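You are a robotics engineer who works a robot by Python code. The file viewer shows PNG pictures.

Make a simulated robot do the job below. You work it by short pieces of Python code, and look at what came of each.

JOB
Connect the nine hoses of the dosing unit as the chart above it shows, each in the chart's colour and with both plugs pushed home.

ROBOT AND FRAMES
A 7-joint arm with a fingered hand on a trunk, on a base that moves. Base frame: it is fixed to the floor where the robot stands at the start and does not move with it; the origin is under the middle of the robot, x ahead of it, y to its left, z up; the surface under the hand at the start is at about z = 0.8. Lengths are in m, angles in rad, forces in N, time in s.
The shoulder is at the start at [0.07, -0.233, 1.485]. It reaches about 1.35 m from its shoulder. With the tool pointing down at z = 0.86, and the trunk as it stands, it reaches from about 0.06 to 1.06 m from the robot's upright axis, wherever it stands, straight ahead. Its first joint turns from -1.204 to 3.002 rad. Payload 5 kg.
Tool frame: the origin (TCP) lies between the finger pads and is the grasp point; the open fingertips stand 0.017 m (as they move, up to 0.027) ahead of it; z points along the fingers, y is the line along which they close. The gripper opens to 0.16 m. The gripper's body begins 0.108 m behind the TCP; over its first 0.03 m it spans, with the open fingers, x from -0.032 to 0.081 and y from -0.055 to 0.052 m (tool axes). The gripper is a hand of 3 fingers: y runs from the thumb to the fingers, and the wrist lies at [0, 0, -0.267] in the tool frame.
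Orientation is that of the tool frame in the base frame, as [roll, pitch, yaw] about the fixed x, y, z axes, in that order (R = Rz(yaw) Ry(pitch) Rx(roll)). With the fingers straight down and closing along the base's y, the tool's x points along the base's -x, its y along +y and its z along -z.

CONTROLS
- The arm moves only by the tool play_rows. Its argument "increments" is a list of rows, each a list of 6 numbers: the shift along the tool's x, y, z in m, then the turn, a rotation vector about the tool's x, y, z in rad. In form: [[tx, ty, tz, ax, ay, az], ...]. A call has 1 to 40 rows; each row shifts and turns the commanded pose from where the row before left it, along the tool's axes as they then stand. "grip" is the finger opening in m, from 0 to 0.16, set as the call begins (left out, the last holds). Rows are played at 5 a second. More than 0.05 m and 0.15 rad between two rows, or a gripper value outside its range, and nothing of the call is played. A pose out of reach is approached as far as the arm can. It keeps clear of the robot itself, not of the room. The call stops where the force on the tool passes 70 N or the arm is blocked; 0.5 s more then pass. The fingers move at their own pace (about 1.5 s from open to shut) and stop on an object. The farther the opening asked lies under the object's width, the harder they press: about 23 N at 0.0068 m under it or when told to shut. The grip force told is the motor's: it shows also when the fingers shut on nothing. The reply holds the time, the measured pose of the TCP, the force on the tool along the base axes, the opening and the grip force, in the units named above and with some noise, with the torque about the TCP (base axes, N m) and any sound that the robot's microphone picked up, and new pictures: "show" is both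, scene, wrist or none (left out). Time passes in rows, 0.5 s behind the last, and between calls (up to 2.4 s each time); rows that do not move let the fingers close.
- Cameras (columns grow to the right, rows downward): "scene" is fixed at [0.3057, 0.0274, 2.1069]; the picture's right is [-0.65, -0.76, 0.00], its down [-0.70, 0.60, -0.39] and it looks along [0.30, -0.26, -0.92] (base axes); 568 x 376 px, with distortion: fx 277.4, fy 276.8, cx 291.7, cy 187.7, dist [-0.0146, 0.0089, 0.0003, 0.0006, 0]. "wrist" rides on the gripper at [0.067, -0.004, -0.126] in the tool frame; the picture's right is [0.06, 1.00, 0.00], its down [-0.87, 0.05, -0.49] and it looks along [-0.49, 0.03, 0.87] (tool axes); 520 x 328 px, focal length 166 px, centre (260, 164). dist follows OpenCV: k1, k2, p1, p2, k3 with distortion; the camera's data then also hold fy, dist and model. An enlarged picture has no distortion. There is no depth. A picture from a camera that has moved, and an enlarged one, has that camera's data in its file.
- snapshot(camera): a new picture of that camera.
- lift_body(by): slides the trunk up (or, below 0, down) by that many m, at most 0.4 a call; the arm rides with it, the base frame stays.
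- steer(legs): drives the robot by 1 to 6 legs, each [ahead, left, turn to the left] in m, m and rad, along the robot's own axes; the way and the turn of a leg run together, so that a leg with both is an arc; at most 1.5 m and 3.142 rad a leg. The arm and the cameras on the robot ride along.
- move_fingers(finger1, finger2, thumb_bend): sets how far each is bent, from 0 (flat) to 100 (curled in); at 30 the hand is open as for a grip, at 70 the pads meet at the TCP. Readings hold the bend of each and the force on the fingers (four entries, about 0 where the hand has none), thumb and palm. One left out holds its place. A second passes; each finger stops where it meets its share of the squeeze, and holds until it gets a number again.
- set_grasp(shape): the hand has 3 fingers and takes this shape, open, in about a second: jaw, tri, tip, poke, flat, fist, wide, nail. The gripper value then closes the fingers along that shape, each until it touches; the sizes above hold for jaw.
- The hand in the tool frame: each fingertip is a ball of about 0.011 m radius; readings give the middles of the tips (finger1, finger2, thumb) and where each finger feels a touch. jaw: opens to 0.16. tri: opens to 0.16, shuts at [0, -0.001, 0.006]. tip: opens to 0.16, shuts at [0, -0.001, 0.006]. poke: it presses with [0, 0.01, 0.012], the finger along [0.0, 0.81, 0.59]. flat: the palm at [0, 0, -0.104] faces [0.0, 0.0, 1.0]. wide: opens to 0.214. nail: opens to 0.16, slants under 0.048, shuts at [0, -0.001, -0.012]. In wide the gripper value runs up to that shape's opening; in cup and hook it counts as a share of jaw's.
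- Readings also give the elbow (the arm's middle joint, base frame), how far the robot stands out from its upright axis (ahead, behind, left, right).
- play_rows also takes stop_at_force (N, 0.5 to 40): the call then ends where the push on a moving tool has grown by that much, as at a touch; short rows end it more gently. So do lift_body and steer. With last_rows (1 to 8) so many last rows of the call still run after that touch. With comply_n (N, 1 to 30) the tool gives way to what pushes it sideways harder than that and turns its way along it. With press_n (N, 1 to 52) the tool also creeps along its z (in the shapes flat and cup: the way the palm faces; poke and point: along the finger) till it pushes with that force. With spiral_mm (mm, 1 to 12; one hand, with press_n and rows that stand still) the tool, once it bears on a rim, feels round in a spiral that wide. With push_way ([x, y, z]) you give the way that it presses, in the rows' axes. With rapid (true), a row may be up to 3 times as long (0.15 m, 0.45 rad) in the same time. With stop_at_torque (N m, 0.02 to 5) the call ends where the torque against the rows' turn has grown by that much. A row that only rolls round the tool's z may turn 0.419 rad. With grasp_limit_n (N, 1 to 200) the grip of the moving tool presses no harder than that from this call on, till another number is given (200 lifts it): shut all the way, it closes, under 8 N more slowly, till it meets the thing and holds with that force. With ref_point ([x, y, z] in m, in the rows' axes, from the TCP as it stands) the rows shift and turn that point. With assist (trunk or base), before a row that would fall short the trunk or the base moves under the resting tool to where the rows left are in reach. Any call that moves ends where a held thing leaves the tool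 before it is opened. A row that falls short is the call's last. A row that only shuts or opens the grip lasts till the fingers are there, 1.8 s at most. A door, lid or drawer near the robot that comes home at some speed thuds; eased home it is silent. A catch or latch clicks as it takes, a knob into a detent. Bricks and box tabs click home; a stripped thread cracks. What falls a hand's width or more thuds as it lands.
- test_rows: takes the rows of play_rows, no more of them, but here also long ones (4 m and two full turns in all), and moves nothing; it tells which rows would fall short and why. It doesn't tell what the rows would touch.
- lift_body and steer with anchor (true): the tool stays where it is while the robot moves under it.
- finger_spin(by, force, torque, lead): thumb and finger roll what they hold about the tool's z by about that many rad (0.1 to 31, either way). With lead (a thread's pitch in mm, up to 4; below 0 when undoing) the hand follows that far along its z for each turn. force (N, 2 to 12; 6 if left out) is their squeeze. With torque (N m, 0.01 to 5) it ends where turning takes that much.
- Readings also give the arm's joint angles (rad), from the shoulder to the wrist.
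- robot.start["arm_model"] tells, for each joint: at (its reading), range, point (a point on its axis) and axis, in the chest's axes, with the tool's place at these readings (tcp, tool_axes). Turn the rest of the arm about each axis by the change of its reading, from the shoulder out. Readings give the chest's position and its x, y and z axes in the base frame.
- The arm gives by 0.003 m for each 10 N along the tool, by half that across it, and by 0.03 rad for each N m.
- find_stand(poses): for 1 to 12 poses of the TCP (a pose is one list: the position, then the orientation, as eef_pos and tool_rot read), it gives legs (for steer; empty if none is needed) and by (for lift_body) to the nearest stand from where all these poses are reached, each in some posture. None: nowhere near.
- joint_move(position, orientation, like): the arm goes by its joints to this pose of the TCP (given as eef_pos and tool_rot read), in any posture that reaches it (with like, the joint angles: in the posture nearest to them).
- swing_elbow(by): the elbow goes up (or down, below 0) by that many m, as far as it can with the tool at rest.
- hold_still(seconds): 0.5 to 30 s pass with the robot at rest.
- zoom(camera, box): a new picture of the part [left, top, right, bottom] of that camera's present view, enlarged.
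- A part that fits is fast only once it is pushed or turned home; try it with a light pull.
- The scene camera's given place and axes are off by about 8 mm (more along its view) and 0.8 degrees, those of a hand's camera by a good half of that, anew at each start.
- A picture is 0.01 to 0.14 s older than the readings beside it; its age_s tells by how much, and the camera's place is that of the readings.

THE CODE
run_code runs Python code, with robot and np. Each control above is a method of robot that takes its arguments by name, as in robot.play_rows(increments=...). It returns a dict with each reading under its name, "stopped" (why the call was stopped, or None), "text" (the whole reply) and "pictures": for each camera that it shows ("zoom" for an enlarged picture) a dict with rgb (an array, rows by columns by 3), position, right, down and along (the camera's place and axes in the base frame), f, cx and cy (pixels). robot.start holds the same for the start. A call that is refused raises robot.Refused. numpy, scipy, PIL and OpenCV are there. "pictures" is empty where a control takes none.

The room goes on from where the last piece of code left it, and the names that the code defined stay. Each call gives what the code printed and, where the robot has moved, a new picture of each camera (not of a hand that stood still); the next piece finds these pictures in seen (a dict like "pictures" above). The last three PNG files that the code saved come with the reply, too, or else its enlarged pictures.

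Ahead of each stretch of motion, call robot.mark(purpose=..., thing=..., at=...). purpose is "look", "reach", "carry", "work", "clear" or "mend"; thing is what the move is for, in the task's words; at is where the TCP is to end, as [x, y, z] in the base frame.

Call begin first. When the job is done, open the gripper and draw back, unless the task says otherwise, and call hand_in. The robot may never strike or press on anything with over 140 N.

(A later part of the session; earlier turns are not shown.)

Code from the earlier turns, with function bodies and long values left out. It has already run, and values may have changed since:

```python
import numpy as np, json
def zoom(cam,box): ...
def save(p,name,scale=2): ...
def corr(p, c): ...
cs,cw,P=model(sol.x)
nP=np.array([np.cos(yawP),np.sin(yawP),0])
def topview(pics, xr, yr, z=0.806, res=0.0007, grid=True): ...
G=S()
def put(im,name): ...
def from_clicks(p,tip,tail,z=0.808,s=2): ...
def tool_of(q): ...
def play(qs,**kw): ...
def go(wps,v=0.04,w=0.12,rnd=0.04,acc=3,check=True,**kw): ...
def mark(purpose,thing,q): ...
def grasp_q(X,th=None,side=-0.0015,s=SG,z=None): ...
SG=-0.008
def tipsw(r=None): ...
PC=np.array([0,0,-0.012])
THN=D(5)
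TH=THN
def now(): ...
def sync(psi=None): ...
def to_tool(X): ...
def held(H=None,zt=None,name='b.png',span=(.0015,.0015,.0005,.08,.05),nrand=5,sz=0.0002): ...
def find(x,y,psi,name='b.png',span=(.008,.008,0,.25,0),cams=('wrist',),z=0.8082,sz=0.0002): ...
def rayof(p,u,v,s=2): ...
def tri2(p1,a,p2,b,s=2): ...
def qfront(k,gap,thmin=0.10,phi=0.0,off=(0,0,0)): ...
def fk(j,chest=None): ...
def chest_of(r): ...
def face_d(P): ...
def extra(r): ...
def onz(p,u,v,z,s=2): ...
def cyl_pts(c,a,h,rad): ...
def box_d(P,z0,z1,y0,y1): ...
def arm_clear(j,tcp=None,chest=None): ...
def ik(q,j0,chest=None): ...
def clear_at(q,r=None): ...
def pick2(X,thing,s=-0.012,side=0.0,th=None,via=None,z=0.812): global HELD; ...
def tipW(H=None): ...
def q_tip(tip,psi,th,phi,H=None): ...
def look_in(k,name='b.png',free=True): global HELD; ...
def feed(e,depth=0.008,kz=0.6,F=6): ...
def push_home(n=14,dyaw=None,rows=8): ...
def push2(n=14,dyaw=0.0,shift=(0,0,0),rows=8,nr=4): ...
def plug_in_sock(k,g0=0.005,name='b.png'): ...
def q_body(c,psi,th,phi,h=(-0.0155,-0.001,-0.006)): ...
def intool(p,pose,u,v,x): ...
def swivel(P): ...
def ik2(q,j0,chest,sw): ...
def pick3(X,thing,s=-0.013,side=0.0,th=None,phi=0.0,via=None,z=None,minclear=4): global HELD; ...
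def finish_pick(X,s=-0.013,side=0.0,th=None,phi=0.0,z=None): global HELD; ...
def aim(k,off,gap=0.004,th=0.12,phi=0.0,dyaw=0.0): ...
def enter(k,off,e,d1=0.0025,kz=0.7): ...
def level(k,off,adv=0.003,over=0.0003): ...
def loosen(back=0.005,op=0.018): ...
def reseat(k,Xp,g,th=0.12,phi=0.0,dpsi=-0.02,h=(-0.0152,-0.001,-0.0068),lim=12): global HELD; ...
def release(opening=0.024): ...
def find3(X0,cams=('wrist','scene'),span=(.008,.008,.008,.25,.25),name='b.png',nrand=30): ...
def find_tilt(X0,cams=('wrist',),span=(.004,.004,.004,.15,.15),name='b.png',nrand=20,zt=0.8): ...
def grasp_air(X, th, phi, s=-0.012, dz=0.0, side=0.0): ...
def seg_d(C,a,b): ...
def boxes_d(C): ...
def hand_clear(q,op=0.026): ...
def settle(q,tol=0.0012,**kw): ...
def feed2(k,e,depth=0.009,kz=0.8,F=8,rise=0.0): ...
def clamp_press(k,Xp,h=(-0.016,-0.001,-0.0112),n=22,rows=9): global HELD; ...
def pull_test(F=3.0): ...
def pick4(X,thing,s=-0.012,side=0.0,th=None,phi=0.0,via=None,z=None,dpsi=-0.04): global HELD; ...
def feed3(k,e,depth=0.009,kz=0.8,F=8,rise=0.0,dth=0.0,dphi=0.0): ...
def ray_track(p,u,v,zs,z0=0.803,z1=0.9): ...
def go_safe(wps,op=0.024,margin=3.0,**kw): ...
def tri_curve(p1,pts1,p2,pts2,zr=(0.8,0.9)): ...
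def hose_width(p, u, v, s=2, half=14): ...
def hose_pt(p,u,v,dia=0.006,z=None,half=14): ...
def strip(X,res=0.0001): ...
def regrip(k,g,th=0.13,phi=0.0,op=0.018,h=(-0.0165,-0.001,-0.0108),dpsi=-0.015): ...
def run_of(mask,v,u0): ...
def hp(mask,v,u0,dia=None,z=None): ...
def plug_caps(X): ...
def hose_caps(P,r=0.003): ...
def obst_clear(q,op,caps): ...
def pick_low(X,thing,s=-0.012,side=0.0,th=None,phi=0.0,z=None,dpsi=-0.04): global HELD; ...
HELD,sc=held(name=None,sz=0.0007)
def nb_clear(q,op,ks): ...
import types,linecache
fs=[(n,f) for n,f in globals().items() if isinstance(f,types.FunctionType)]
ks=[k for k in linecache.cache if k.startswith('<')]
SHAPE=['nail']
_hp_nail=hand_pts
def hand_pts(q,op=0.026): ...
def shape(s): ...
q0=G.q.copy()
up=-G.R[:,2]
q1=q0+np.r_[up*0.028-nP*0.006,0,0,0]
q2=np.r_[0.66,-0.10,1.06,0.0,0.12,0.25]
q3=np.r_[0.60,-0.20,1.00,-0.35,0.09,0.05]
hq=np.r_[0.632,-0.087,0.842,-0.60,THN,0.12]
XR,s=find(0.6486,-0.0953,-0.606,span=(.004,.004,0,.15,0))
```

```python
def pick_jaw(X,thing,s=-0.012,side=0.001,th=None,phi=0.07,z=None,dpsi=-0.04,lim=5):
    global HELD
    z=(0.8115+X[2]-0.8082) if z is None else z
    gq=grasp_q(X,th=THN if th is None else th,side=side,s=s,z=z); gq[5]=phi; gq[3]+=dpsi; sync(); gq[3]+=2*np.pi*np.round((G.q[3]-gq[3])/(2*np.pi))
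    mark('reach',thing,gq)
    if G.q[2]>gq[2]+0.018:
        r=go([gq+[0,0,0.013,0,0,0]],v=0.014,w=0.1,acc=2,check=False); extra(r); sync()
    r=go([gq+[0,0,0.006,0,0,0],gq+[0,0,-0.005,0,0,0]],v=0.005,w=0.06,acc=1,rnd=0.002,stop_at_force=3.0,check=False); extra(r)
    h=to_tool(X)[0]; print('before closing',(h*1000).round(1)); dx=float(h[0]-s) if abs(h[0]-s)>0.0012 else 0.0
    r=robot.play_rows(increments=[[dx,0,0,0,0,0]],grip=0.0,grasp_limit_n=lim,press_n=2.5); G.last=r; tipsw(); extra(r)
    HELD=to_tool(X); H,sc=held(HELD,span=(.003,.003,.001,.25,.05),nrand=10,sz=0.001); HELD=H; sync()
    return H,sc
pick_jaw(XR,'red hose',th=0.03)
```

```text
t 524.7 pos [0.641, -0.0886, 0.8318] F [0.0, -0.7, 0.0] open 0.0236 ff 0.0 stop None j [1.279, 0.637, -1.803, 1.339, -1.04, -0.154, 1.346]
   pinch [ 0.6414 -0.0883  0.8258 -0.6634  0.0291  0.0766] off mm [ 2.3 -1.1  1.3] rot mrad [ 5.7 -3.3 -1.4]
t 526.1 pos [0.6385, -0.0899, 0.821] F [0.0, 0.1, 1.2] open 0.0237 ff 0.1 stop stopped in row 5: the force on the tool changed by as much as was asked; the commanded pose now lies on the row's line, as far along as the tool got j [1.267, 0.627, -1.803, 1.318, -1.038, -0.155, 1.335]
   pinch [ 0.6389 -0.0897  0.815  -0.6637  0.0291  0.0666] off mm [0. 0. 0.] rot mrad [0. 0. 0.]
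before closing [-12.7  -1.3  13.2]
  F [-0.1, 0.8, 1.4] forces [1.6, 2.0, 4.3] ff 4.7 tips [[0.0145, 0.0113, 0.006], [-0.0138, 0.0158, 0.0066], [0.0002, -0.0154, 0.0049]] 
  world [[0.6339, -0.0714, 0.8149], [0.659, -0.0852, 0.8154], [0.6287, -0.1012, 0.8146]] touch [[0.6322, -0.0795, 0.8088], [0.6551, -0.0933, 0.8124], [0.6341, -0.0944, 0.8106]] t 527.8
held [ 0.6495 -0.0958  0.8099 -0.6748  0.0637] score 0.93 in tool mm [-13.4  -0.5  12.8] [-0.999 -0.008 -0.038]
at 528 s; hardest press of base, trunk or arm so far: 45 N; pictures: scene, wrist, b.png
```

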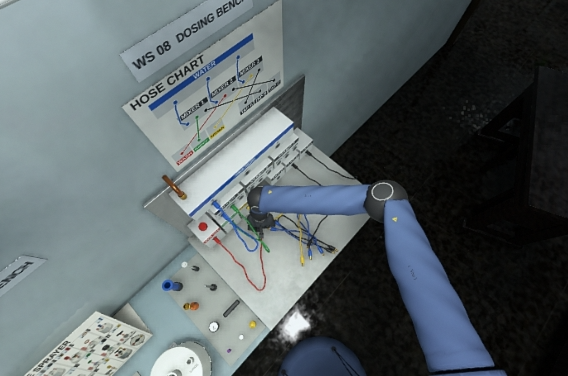

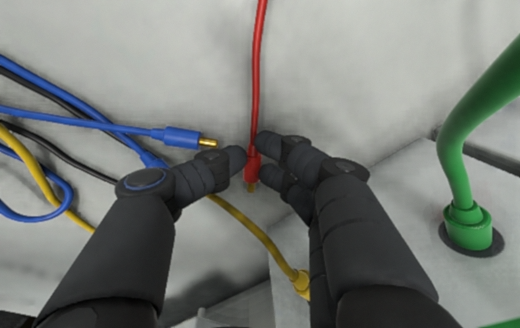

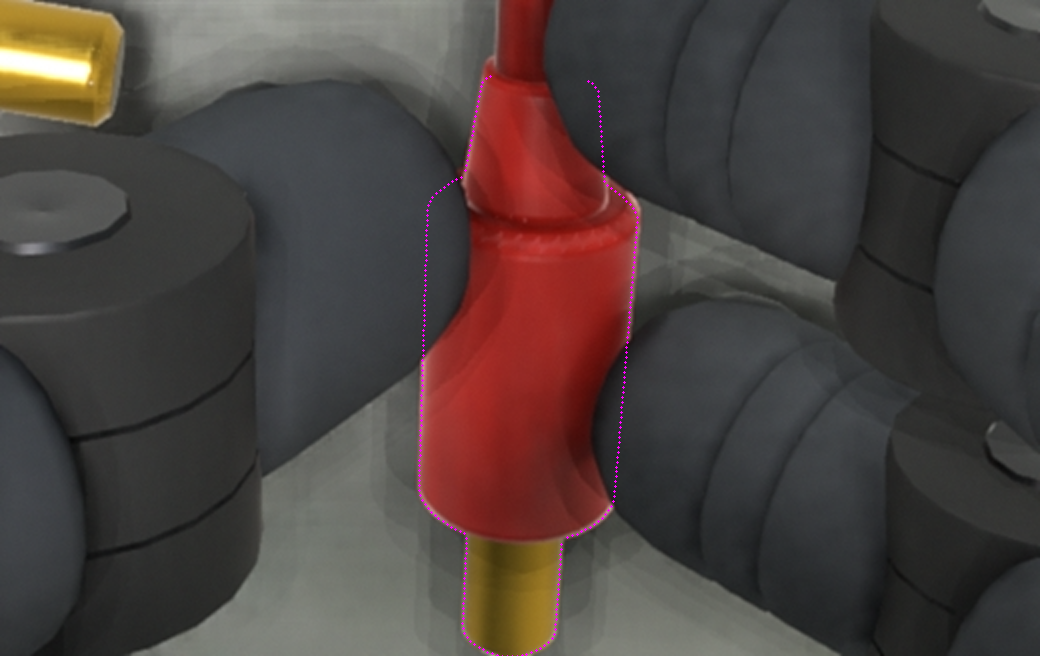

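```python
tq=np.r_[0.452,-0.082,0.8165,-1.45,0.03,0.07]
mark('carry','red hose',tq)
sync(); q0=G.q.copy()
r=go([q0+[-0.002,0.001,0.008,0,0,0],q0+[-0.016,0.009,0.02,0,0,0]],v=0.008,acc=2,rnd=0.004,grip=0.0,grasp_limit_n=12,check=False); extra(r); tipsw()
HELD,sc=held(sz=0.001)
```

```text
t 529.0 pos [0.632, -0.0842, 0.8318] F [-0.2, 0.5, -0.7] open 0.0 ff 5.1 stop stopped in row 4: the held thing left the tool; the commanded pose is now the measured one j [1.272, 0.641, -1.792, 1.356, -1.054, -0.169, 1.354]
   pinch [ 0.6324 -0.084   0.8258 -0.6645  0.0301  0.0686] off mm [0. 0. 0.] rot mrad [0. 0. 0.]
   >> ['stopped in row 4: the held thing left the tool; the commanded pose is now the measured one']
  F [-0.2, 0.5, -0.7] forces [0.0, 0.0, 0.0] ff 5.1 tips [[0.0148, 0.0071, 0.0056], [-0.0151, 0.0094, 0.0062], [0.0003, -0.0091, 0.0055]] 
  world [[0.6251, -0.0693, 0.8263], [0.6501, -0.0859, 0.8267], [0.6265, -0.091, 0.8257]] touch [] t 529.0
held [ 0.6405 -0.0914  0.8191 -0.6743 -0.0472] score 0.88 in tool mm [-11.9  -0.6  13.2] [-0.997 -0.014  0.073]
at 529 s; hardest press of base, trunk or arm so far: 45 N; pictures: scene, wrist, b.png
```

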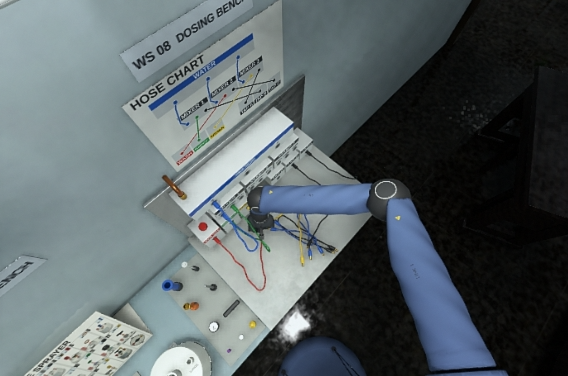

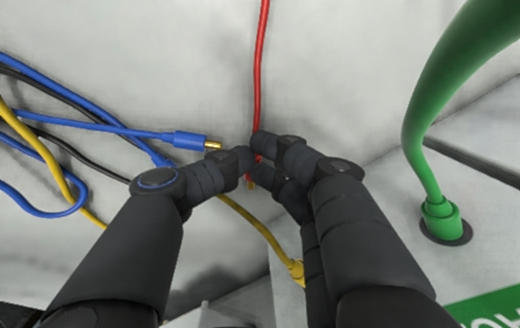

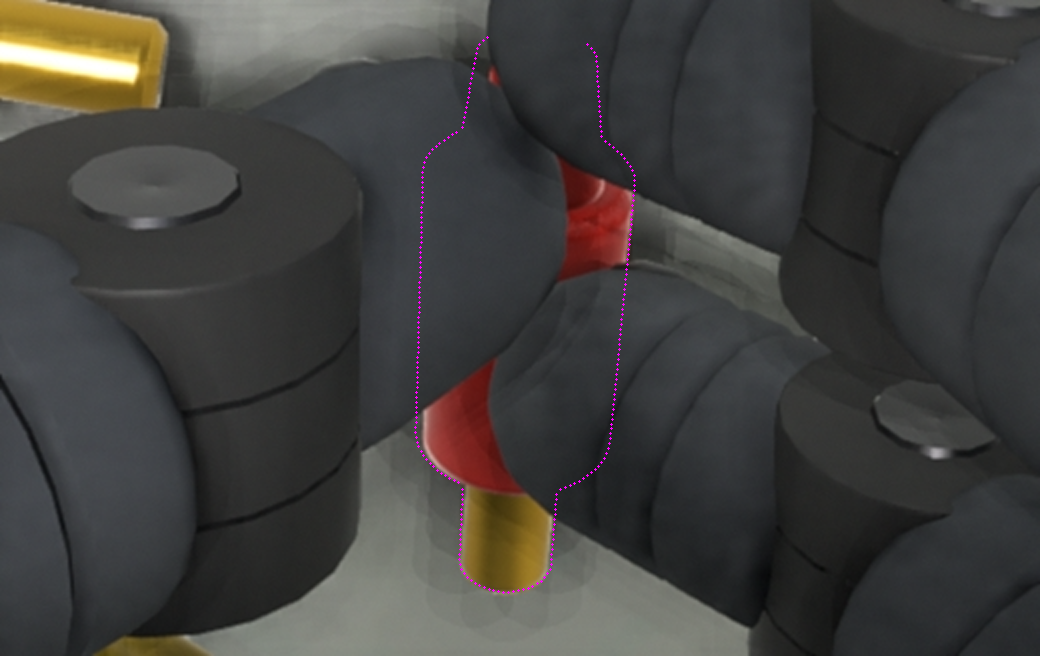

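```python
mark('mend','red hose',[0.64,-0.089,0.812,-0.62,THN,0.1])
sync()
r=go_safe([np.r_[0.615,-0.10,0.85,-0.66,0.05,0.08],np.r_[0.575,-0.145,0.875,-0.66,THN,0.08]],op=0.03,v=0.03,rnd=0.02,grip=0.06,grasp_limit_n=200)
shape('nail')
r=robot.play_rows(increments=[[0]*6]*3,grip=0.022); G.last=r; sync()
hq=np.r_[0.634,-0.087,0.842,-0.62,THN,0.06]
r=go_safe([np.r_[0.605,-0.105,0.86,-0.64,THN,0.07],hq],op=0.022,v=0.022,w=0.1,rnd=0.02); tipsw(); sync()
XR,s=find(0.6486,-0.0953,-0.64,span=(.006,.006,0,.2,0))
```

```text
least room plug KIT 32.8 at row 1 of 6
t 530.8 pos [0.5756, -0.1454, 0.8807] F [-0.4, 0.0, -0.4] open 0.0592 ff 0.2 stop None j [1.311, 0.822, -1.791, 1.604, -1.068, -0.272, 1.398]
   pinch [ 0.5763 -0.1453  0.8747 -0.6604  0.0893  0.0803] off mm [ 1.3 -0.3 -0.3] rot mrad [-1.  -1.8 -0.6]
[[0.0144, 0.09, 0.0062], [-0.0149, 0.09, 0.0059], [-0.0005, -0.0904, 0.0062]] 0.1522 531.7
least room plug SURF 21.9 at row 6 of 7
t 536.8 pos [0.6365, -0.0887, 0.8279] F [-0.2, 0.5, 0.3] open 0.0212 ff 0.0 stop None j [1.276, 0.637, -1.81, 1.372, -1.038, -0.23, 1.335]
   pinch [ 0.6352 -0.0886  0.8398 -0.6236  0.0891  0.0564] off mm [ 1.2 -1.7 -2.2] rot mrad [-4.   0.6 -3.7]
  F [-0.2, 0.5, 0.3] forces [0.0, 0.1, 0.1] ff 0.0 tips [[0.015, 0.0213, -0.0118], [-0.0149, 0.0212, -0.0124], [-0.0008, -0.0226, -0.0133]] 
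  world [[0.6356, -0.0626, 0.8395], [0.6596, -0.0802, 0.8427], [0.6226, -0.1074, 0.8399]] touch [] t 536.8
plug [ 0.6477 -0.0963  0.8083 -0.7026  0.0425] score 0.97
at 537 s; hardest press of base, trunk or arm so far: 45 N; pictures: scene, wrist, b.png
```

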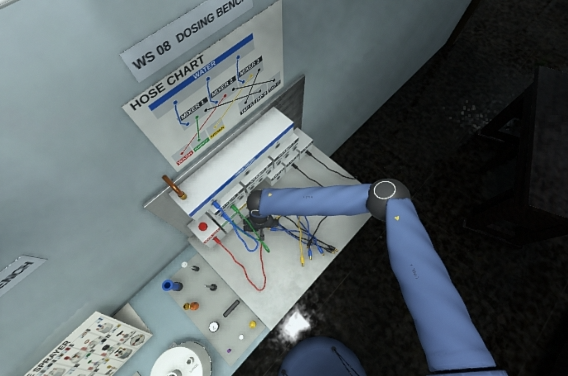

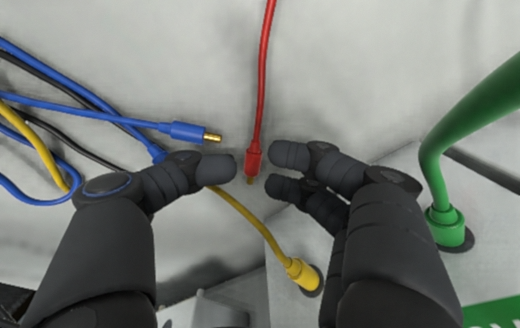

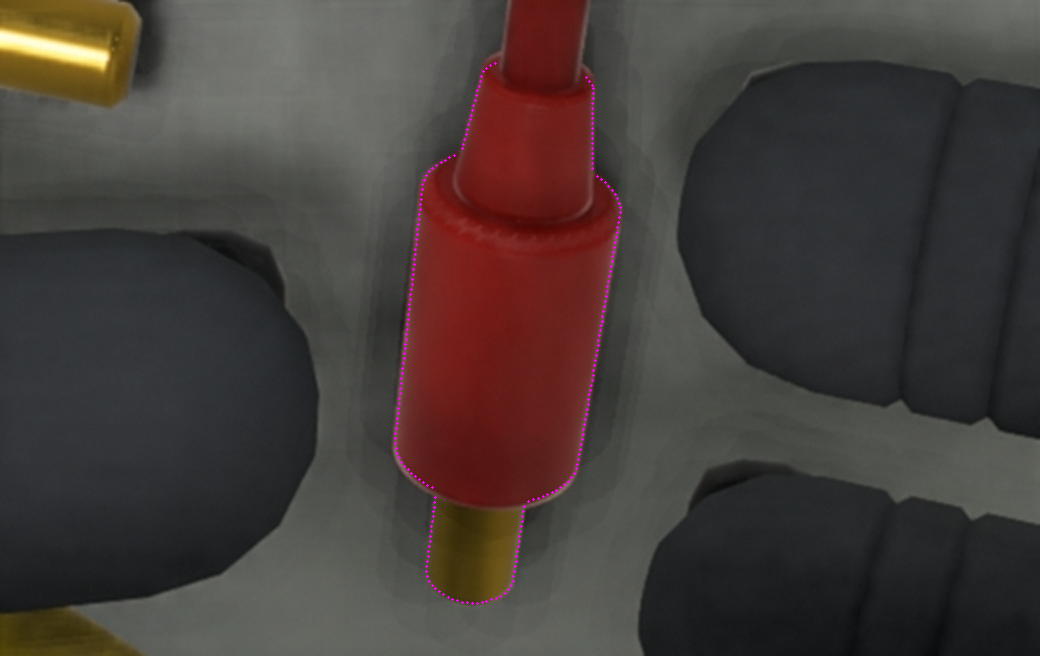

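```python
pw=robot.snapshot(camera='wrist')['pictures']['wrist']; pwc=corr(pw,cw)
X0=from_clicks(pwc,(221,138),(160,126),z=0.808,s=1); print(X0)
XB,s=find(X0[0],X0[1],X0[3],name='c.png',span=(.004,.004,0,.15,0))
caps=plug_caps(XB)+plug_caps(np.array([0.607,-0.157,0.815,0.0,0.1]))
for s_ in(-0.012,-0.008,-0.004):
  for dp in(-0.04,0.1,0.2):
    for ph in(0,-0.08):
        q=grasp_q(XR,th=THN,side=0.001,s=s_,z=0.8135+abs(ph)*0.018); q[3]+=dp; q[5]=ph
        print(s_,dp,ph,np.round(np.array(obst_clear(q,0.022,caps))*1000,1))
```

```text
[ 0.5912 -0.1247  0.808   0.7676  0.    ]
plug [ 0.5919 -0.1249  0.8083  0.7455 -0.0266] score 0.82
-0.012 -0.04 0 [-4.   0.7]
-0.012 -0.04 -0.08 [-0.3  0.3]
-0.012 0.1 0 [-0.2  0.7]
-0.012 0.1 -0.08 [2.  0.3]
-0.012 0.2 0 [2.1 0.7]
-0.012 0.2 -0.08 [4.1 0.3]
-0.008 -0.04 0 [-1.7  0.7]
-0.008 -0.04 -0.08 [2.1 0.3]
-0.008 0.1 0 [3.  0.7]
-0.008 0.1 -0.08 [4.9 0.3]
-0.008 0.2 0 [5.5 0.7]
-0.008 0.2 -0.08 [7.1 0.3]
-0.004 -0.04 0 [1.  0.7]
-0.004 -0.04 -0.08 [4.8 0.3]
-0.004 0.1 0 [5.7 0.7]
-0.004 0.1 -0.08 [8.1 0.3]
-0.004 0.2 0 [3.6 0.7]
-0.004 0.2 -0.08 [6.9 0.3]
at 537 s; hardest press of base, trunk or arm so far: 45 N; pictures: c.png
```

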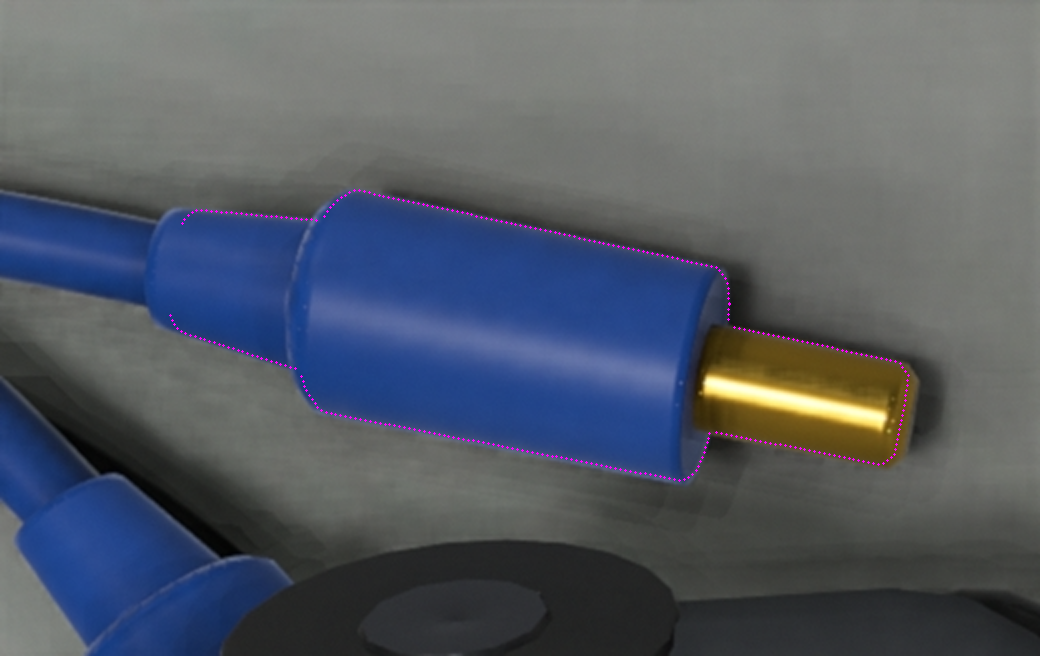

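```python
def pick_low(X,thing,s=-0.012,side=0.0,th=None,phi=0.0,z=None,dpsi=-0.04,purpose='reach'):
    global HELD
    z=(0.812+abs(phi)*0.018+X[2]-0.8082) if z is None else z
    gq=grasp_q(X,th=THN if th is None else th,side=side,s=s,z=z); gq[5]=phi; gq[3]+=dpsi; sync(); gq[3]+=2*np.pi*np.round((G.q[3]-gq[3])/(2*np.pi))
    mark(purpose,thing,gq)
    if G.q[2]>gq[2]+0.018:
        r=go([gq+[0,0,0.015,0,0,0]],v=0.014,w=0.1,acc=2,check=False); extra(r); sync()
    r=go([gq+[0,0,0.006,0,0,0],gq+[0,0,-0.005,0,0,0]],v=0.005,w=0.06,acc=1,rnd=0.002,stop_at_force=3.0,check=False); extra(r)
    h=to_tool(X)[0]; print('before closing',(h*1000).round(1)); dx=float(h[0]-s) if abs(h[0]-s)>0.0012 else 0.0
    r=robot.play_rows(increments=[[dx,0,0,0,0,0]],grip=0.0,grasp_limit_n=5,press_n=3); G.last=r; tipsw(); extra(r)
    HELD=to_tool(X); H,sc=held(HELD,span=(.003,.003,.001,.25,.05),nrand=10,sz=0.001); HELD=H; sync()
    return H,sc
pick_low(XR,'red hose',s=-0.009,side=0.001,dpsi=0.09)
```

```text
t 537.9 pos [0.6439, -0.0913, 0.8133] F [-0.8, 0.0, -0.3] open 0.0212 ff 0.2 stop None j [1.272, 0.585, -1.827, 1.297, -1.073, -0.223, 1.314]
   pinch [ 0.643  -0.0907  0.8253 -0.6105  0.089   0.0016] off mm [ 1.6 -1.  -1.8] rot mrad [ 0.3 -2.3  2.2]
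t 539.4 pos [0.644, -0.0919, 0.8002] F [-0.1, 1.4, 0.2] open 0.0215 ff 0.1 stop stopped in row 5: the force on the tool changed by as much as was asked; the commanded pose now lies on the row's line, as far along as the tool got j [1.253, 0.578, -1.826, 1.274, -1.058, -0.223, 1.299]
   pinch [ 0.6431 -0.0913  0.8122 -0.6115  0.09    0.0006] off mm [0. 0. 0.] rot mrad [0. 0. 0.]
before closing [-10.3  -2.1  -5.2]
  F [-1.1, 0.3, 1.7] forces [1.4, 2.0, 2.7] ff 2.4 tips [[0.0146, 0.0153, -0.0118], [-0.0155, 0.0155, -0.0113], [-0.0004, -0.0178, -0.0136]] 
  world [[0.6396, -0.0698, 0.8105], [0.6643, -0.0869, 0.8128], [0.6327, -0.1054, 0.8137]] touch [[0.6331, -0.0759, 0.8059], [0.6589, -0.093, 0.8103], [0.639, -0.0982, 0.81]] t 540.1
held [ 0.6484 -0.0952  0.8095 -0.7144  0.0306] score 0.97 in tool mm [-7.9 -0.8 -6.9] [-0.993 -0.104  0.059]
at 540 s; hardest press of base, trunk or arm so far: 45 N; pictures: scene, wrist, b.png
```

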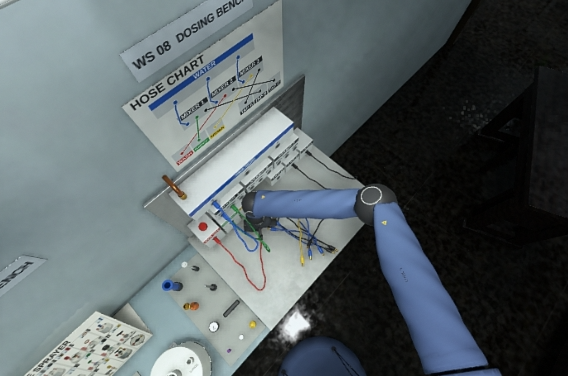

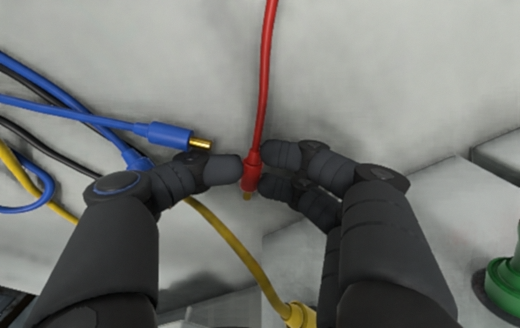

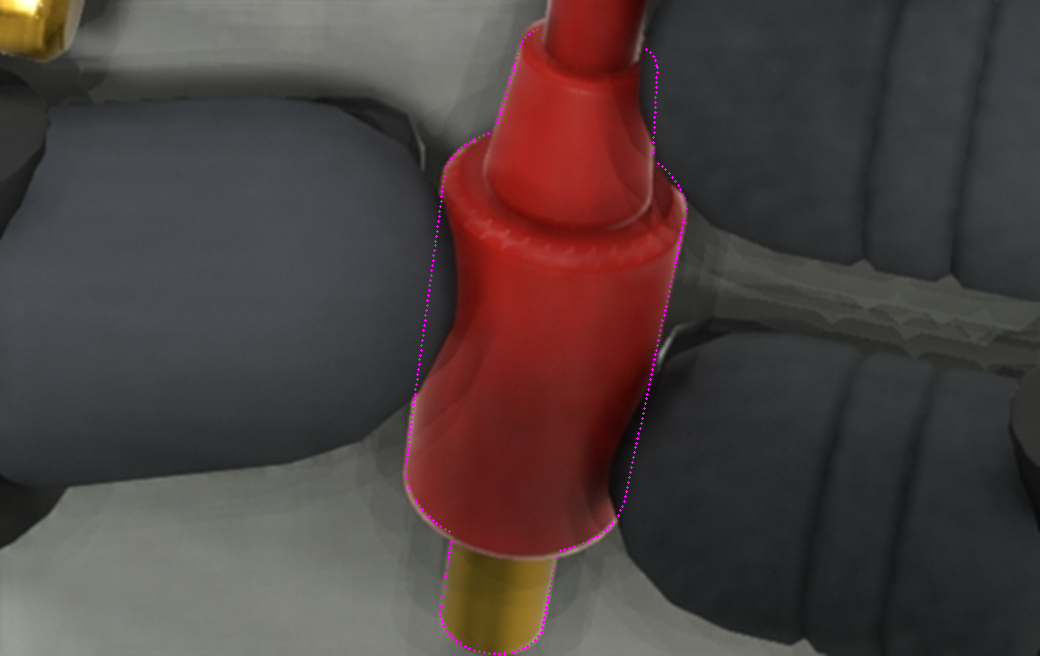

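```python
tq=np.r_[0.452,-0.085,0.8135,-1.40,THN,0.0]
mark('carry','red hose',tq)
sync(); q0=G.q.copy()
r=go([q0+[-0.002,0.001,0.012,0,0,0]],v=0.008,acc=2,grip=0.0,grasp_limit_n=10,check=False); extra(r); tipsw()
r=go_safe([np.r_[0.615,-0.09,0.845,-0.65,THN,0.05],np.r_[0.555,-0.125,0.85,-0.9,THN,0.08],np.r_[0.475,-0.125,0.845,-1.25,THN,0.05],tq+[0,0,0.012,0,0,0]],op=0.012,v=0.025,w=0.1,rnd=0.025); tipsw()
pz=zoom('scene',[235,205,345,295]); save(pz,'c.png',2)
```

```text
t 541.2 pos [0.6416, -0.0908, 0.8128] F [-1.0, -0.4, -0.9] open 0.0073 ff 9.7 stop None j [1.264, 0.588, -1.819, 1.297, -1.075, -0.227, 1.309]
   pinch [ 0.6407 -0.0902  0.8248 -0.6114  0.09    0.0016] off mm [ 0.6 -1.5 -1.2] rot mrad [-1.3  1.5 -1.3]
  F [-1.0, -0.4, -0.9] forces [3.1, 4.5, 8.0] ff 9.7 tips [[0.0155, 0.014, -0.0124], [-0.0152, 0.0128, -0.011], [-0.0003, -0.0171, -0.0132]] 
  world [[0.6361, -0.0698, 0.8238], [0.6605, -0.0885, 0.8251], [0.631, -0.1043, 0.8259]] touch [[0.6324, -0.0779, 0.8208], [0.6549, -0.0947, 0.8232], [0.6371, -0.0972, 0.823]] t 541.2
least room plug SURF 25.3 at row 0 of 12
t 544.1 pos [0.4529, -0.0853, 0.8126] F [-1.0, 0.4, 0.2] open 0.0073 ff 9.5 stop None j [1.141, 0.756, -1.728, 1.717, -1.225, -0.435, 2.335]
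   pinch [ 0.4528 -0.0843  0.8246 -1.406   0.086  -0.0046] off mm [ 0.7  0.7 -0.9] rot mrad [ 0.5  4.7 -6. ]
  F [-1.0, 0.4, 0.2] forces [3.1, 4.5, 7.9] ff 9.5 tips [[0.0155, 0.014, -0.0124], [-0.0152, 0.0128, -0.011], [-0.0003, -0.0171, -0.0132]] 
  world [[0.4641, -0.0667, 0.8236], [0.4679, -0.0972, 0.8248], [0.436, -0.0873, 0.8259]] touch [[0.4551, -0.0686, 0.8208], [0.4596, -0.0976, 0.8232], [0.4456, -0.0866, 0.8222]] t 544.1
at 544 s; hardest press of base, trunk or arm so far: 45 N; pictures: scene, wrist, c.png
```

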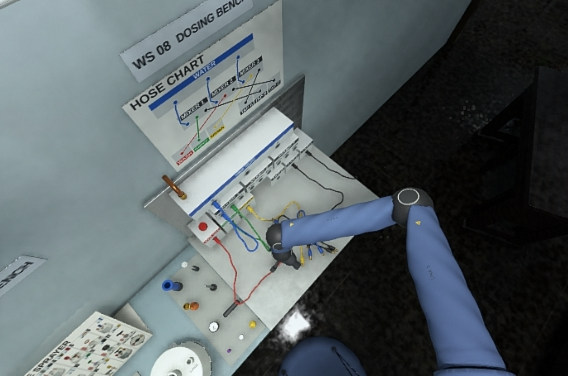

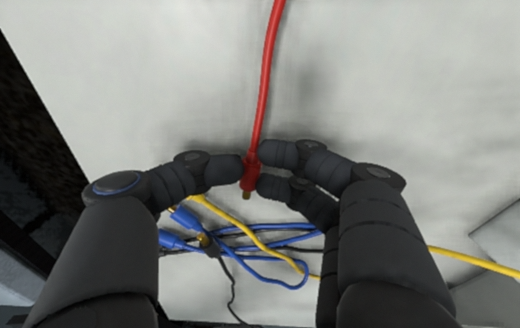

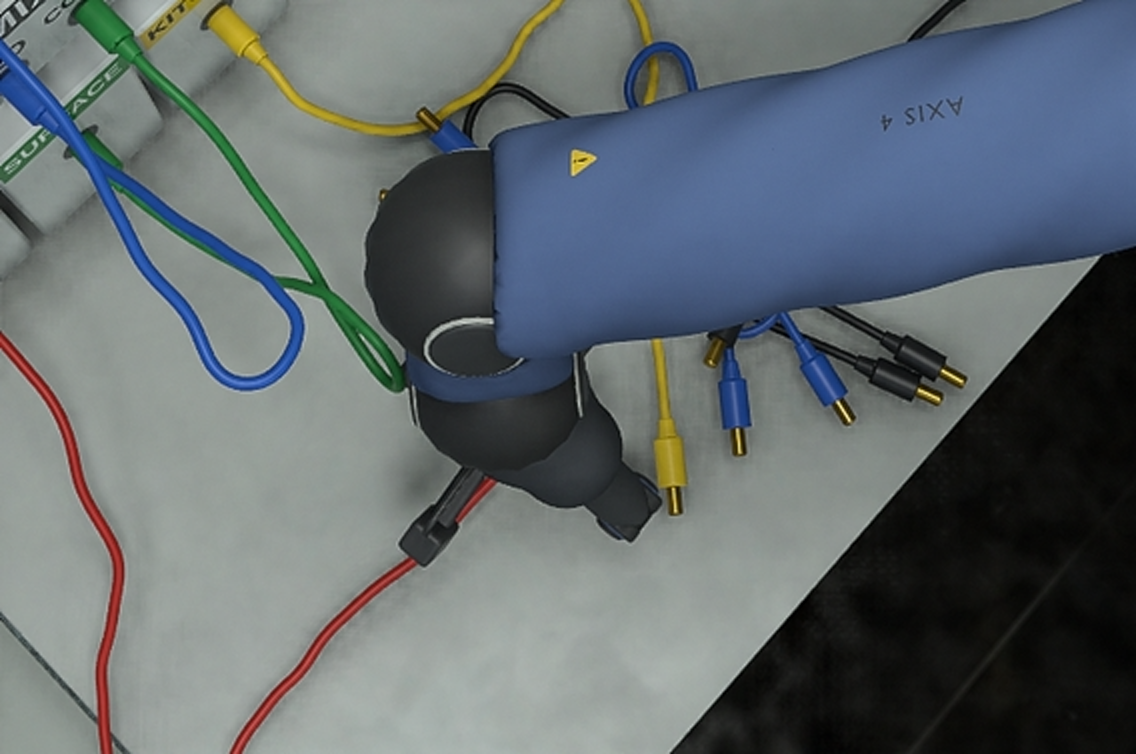

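```python
pz=zoom('scene',[185,260,275,345]); save(pz,'c.png',2)
tv=topview([corr(zoom('scene',[u,v,u+95,v+63]),cs) for u,v in [(190,255),(195,295),(225,265),(230,225)]],(0.27,0.65),(-0.15,0.35),z=0.805); put(tv,'a.png')
```

```text
at 544 s; hardest press of base, trunk or arm so far: 45 N; pictures: c.png, a.png
```

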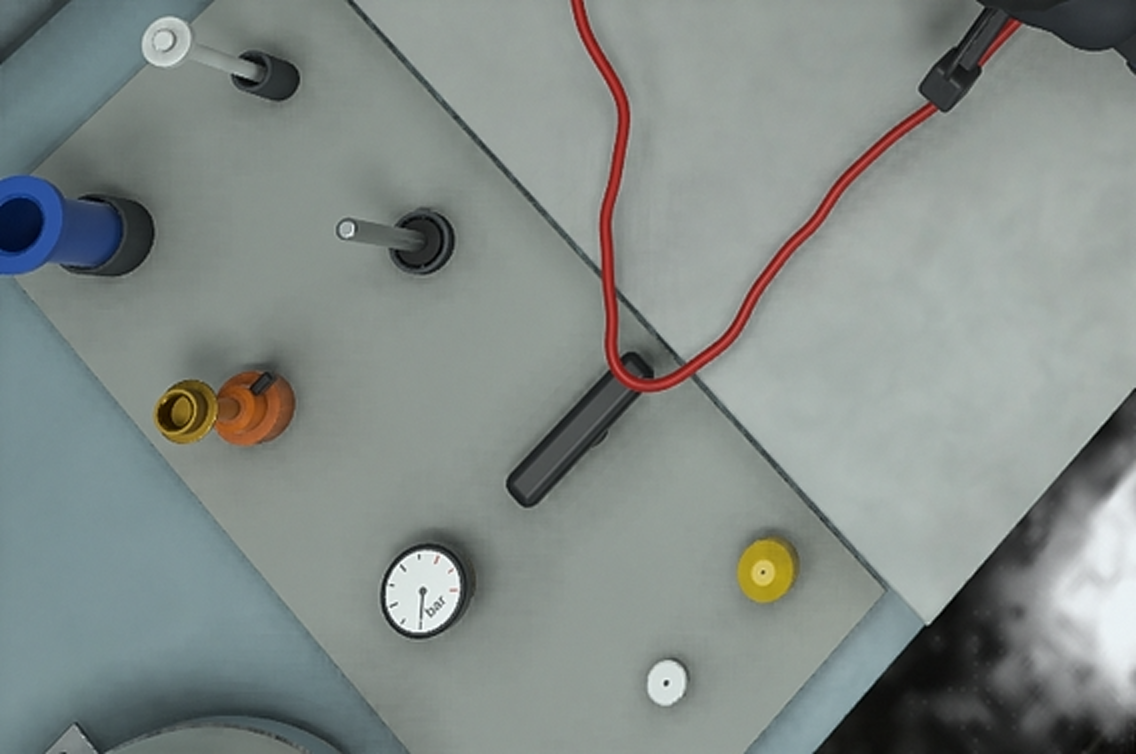

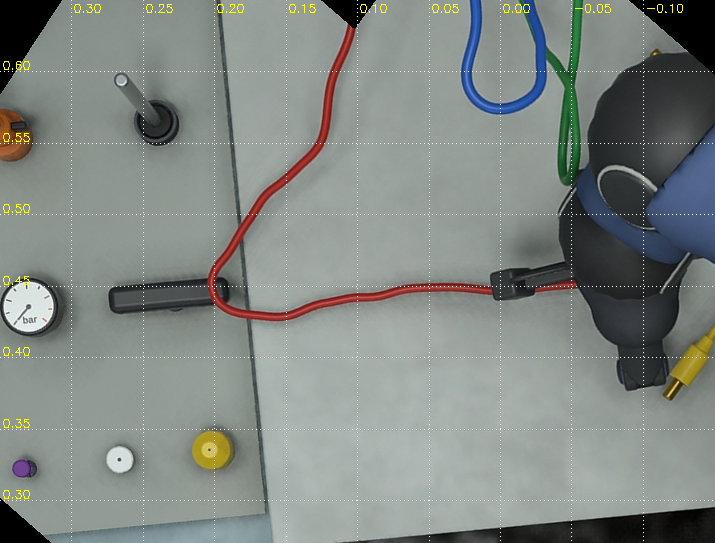

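```python
tq=np.r_[0.468,-0.118,0.8135,-1.38,THN,0.0]
mark('carry','red hose',tq)
sync()
r=go([tq+[-0.003,0.004,0.012,0,0,0],tq+[0,0,0.001,0,0,0]],v=0.014,acc=2,rnd=0.006,check=False); extra(r); tipsw()
tv=topview([corr(zoom('scene',[u,v,u+95,v+63]),cs) for u,v in [(190,255),(195,295),(225,265),(230,225),(255,220)]],(0.27,0.65),(-0.3,0.35),z=0.805); put(tv,'a.png')
```

```text
t 545.5 pos [0.4691, -0.1216, 0.8016] F [0.0, -0.3, 0.0] open 0.0073 ff 10.3 stop None j [1.134, 0.785, -1.723, 1.669, -1.19, -0.422, 2.229]
   pinch [ 0.4689 -0.1205  0.8136 -1.3808  0.089  -0.0026] off mm [ 0.9 -2.6 -0.9] rot mrad [-2.2  2.2 -0.8]
  F [0.0, -0.3, 0.0] forces [3.0, 4.3, 7.8] ff 10.3 tips [[0.0155, 0.014, -0.0124], [-0.0152, 0.0128, -0.011], [-0.0003, -0.0171, -0.0132]] 
  world [[0.4798, -0.1027, 0.8125], [0.4844, -0.1331, 0.8139], [0.4522, -0.124, 0.8148]] touch [[0.4704, -0.1058, 0.809], [0.4762, -0.1333, 0.8118], [0.4607, -0.1235, 0.8117]] t 545.5
at 546 s; hardest press of base, trunk or arm so far: 45 N; pictures: scene, wrist, a.png
```

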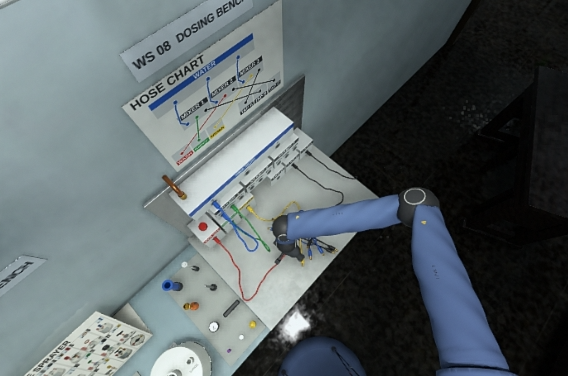

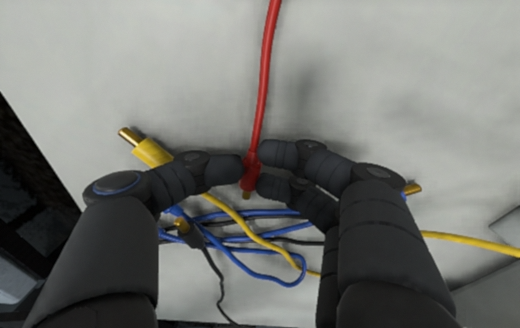

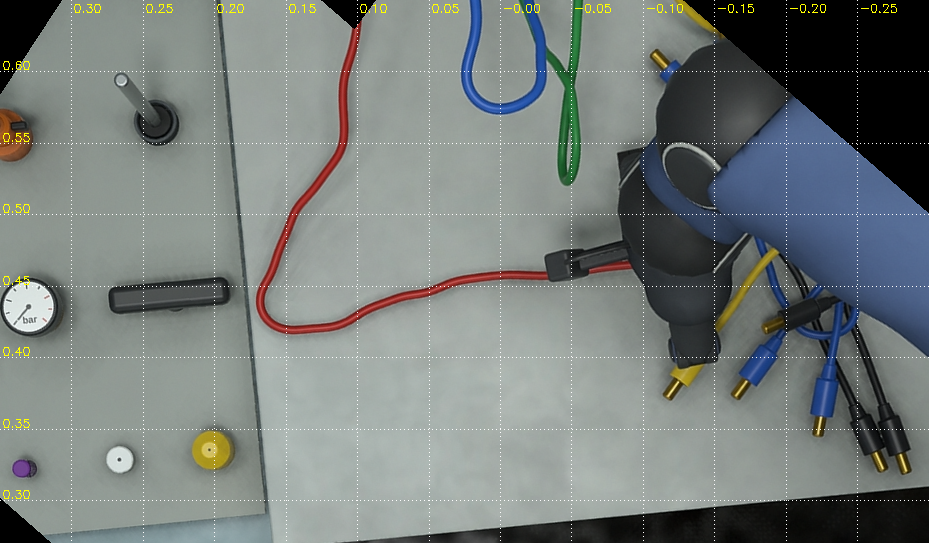

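```python
sync(); q0=G.q.copy()
mark('clear','red hose',q0+[0,0,0.04,0,0,0])
r=play(np.array([q0,q0,q0+[0,0,0.002,0,0,0],q0+[0,0,0.008,0,0,0],q0+[0,0,0.02,0,0,0]]),grip=0.022,grasp_limit_n=200); extra(r)
hq=np.r_[0.405,-0.186,0.862,2.60,THN,0.0]
mark('reach','blue hose',hq)
r=go_safe([q0+[-0.01,-0.01,0.06,0.3,0,0],np.r_[0.42,-0.175,0.885,1.8,THN,0],hq],op=0.022,v=0.03,w=0.14,rnd=0.02); sync()
pw=robot.snapshot(camera='wrist')['pictures']['wrist']; save(pw,'a.png',2); pwc=corr(pw,cw)
XA,s=find(0.395,-0.18,2.62,span=(.006,.006,0,.2,0))
```

```text
t 547.7 pos [0.469, -0.1214, 0.8236] F [0.3, -1.0, 0.2] open 0.0205 ff 0.0 stop None j [1.162, 0.798, -1.726, 1.702, -1.216, -0.41, 2.253]
   pinch [ 0.4688 -0.1203  0.8356 -1.3807  0.089  -0.0016] off mm [ 1.7 -1.5 -0.5] rot mrad [-0.5 -2.9 -0.2]
least room plug KIT 146.1 at row 0 of 31
t 554.1 pos [0.4049, -0.1871, 0.8471] F [-0.4, 0.7, -0.6] open 0.0205 ff 0.0 stop None j [1.456, 0.93, -2.155, 1.815, -0.935, -0.138, -1.772]
   pinch [ 0.4058 -0.1877  0.8591  2.601   0.089  -0.0066] off mm [ 0.8 -1.6 -2.9] rot mrad [ 6.5 -1.9  1. ]
plug [ 0.3971 -0.1784  0.8082  2.5149 -0.0405] score 0.91
at 554 s; hardest press of base, trunk or arm so far: 45 N; pictures: scene, wrist, a.png, b.png
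```

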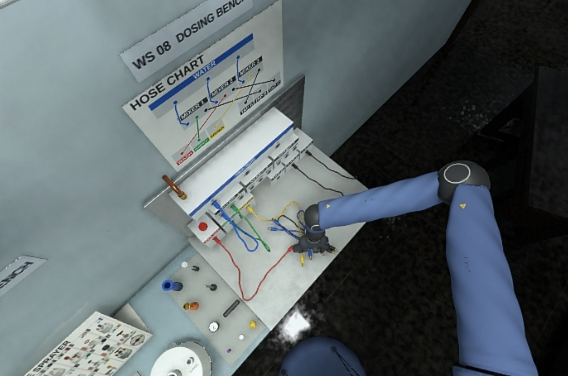

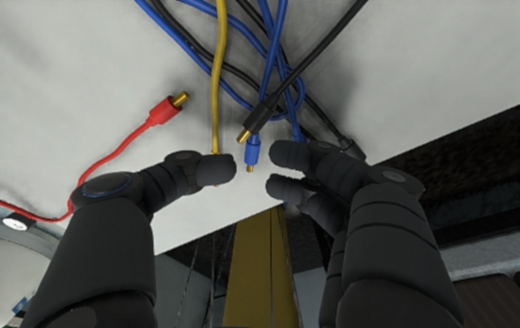

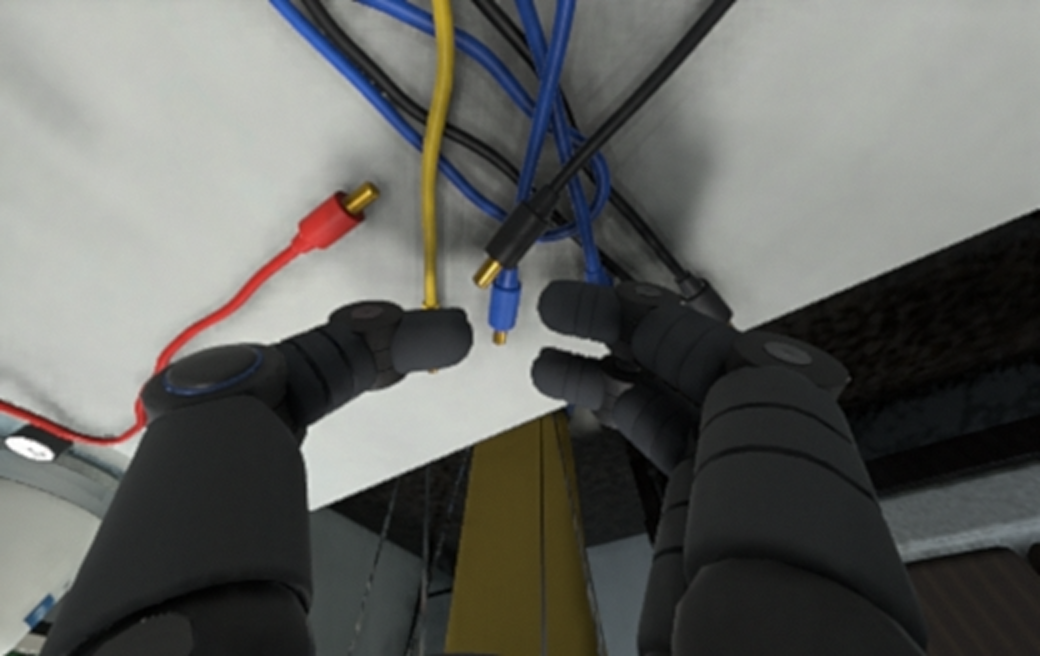

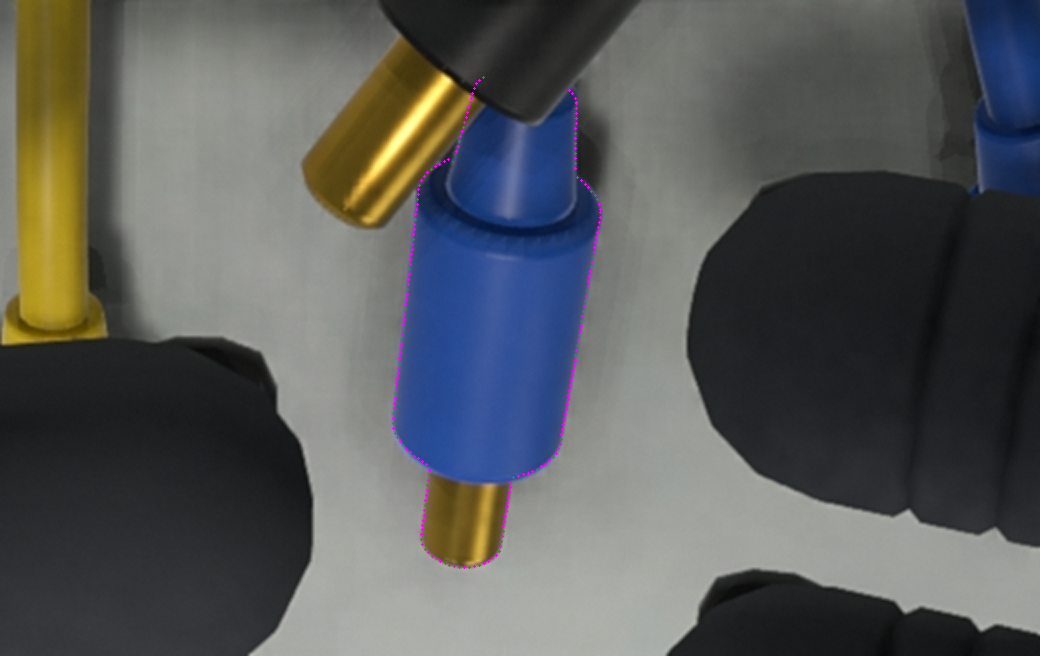

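```python
XK,s=find3([0.43,-0.207,0.82,1.95,0],cams=('wrist','scene'),span=(.004,.004,0.005,.15,.15),nrand=20,name='c.png')
P=lambda u,v,z:onz(pwc,u,v,z)
yel=[P(432,150,0.809),P(430,250,0.807),P(431,300,0.808)]
XY=np.array([0.395,-0.133,0.808,2.55,0]); XB1b=np.array([0.372,-0.226,0.808,3.02,0])
print(np.round(yel,4))
b2=[P(470,195,0.804),P(520,228,0.805),P(555,236,0.807),P(590,220,0.809),P(605,185,0.809)]; print(np.round(b2,4))
b1=[P(565,150,0.818),P(583,220,0.813),P(592,265,0.809)]; print(np.round(b1,4))
caps=plug_caps(XK)+plug_caps(XY)+plug_caps(XB1b)+hose_caps(yel)+hose_caps(b2)+hose_caps(b1)
res=[]
for s_ in(-0.012,-0.009,-0.006):
  for dp in(-0.15,-0.04,0.08):
    for ph in(-0.08,0,0.08):
        q=grasp_q(XA,th=THN,side=0.0,s=s_,z=0.8135+abs(ph)*0.018); q[3]+=dp; q[5]=ph
        print(s_,dp,ph,np.round(np.array(obst_clear(q,0.021,caps))*1000,1))
```

```text
plug [ 0.4321 -0.2048  0.826   1.9894  0.0471] score 0.51 tip [ 0.4212 -0.1803  0.8273]
[[ 0.4748 -0.1872  0.809 ]
 [ 0.4398 -0.1601  0.807 ]
 [ 0.417  -0.1444  0.808 ]]
[[ 0.4522 -0.1905  0.804 ]
 [ 0.4288 -0.2039  0.805 ]
 [ 0.4184 -0.2173  0.807 ]
 [ 0.4187 -0.2347  0.809 ]
 [ 0.4298 -0.2456  0.809 ]]
[[ 0.4512 -0.2352  0.818 ]
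 [ 0.4215 -0.2318  0.813 ]
 [ 0.3975 -0.2278  0.809 ]]
-0.012 -0.15 -0.08 [-8.9  0.3]
-0.012 -0.15 0 [-6.8  0.7]
-0.012 -0.15 0.08 [-3.8  1.6]
-0.012 -0.04 -0.08 [-7.3  0.3]
-0.012 -0.04 0 [-5.5  0.7]
-0.012 -0.04 0.08 [-4.1  1.6]
-0.012 0.08 -0.08 [-7.1  0.3]
-0.012 0.08 0 [-5.7  0.7]
-0.012 0.08 0.08 [-4.3  1.6]
-0.009 -0.15 -0.08 [-9.9  0.3]
-0.009 -0.15 0 [-7.6  0.7]
-0.009 -0.15 0.08 [-4.   1.6]
-0.009 -0.04 -0.08 [-7.7  0.3]
-0.009 -0.04 0 [-5.7  0.7]
-0.009 -0.04 0.08 [-4.2  1.6]
-0.009 0.08 -0.08 [-6.7  0.3]
-0.009 0.08 0 [-4.8  0.7]
-0.009 0.08 0.08 [-4.4  1.6]
-0.006 -0.15 -0.08 [-10.1   0.3]
-0.006 -0.15 0 [-7.8  0.7]
-0.006 -0.15 0.08 [-4.1  1.6]
-0.006 -0.04 -0.08 [-9.1  0.3]
-0.006 -0.04 0 [-6.9  0.7]
-0.006 -0.04 0.08 [-4.4  1.6]
-0.006 0.08 -0.08 [-6.8  0.3]
-0.006 0.08 0 [-4.9  0.7]
-0.006 0.08 0.08 [-4.5  1.6]
at 554 s; hardest press of base, trunk or arm so far: 45 N; pictures: c.png
```

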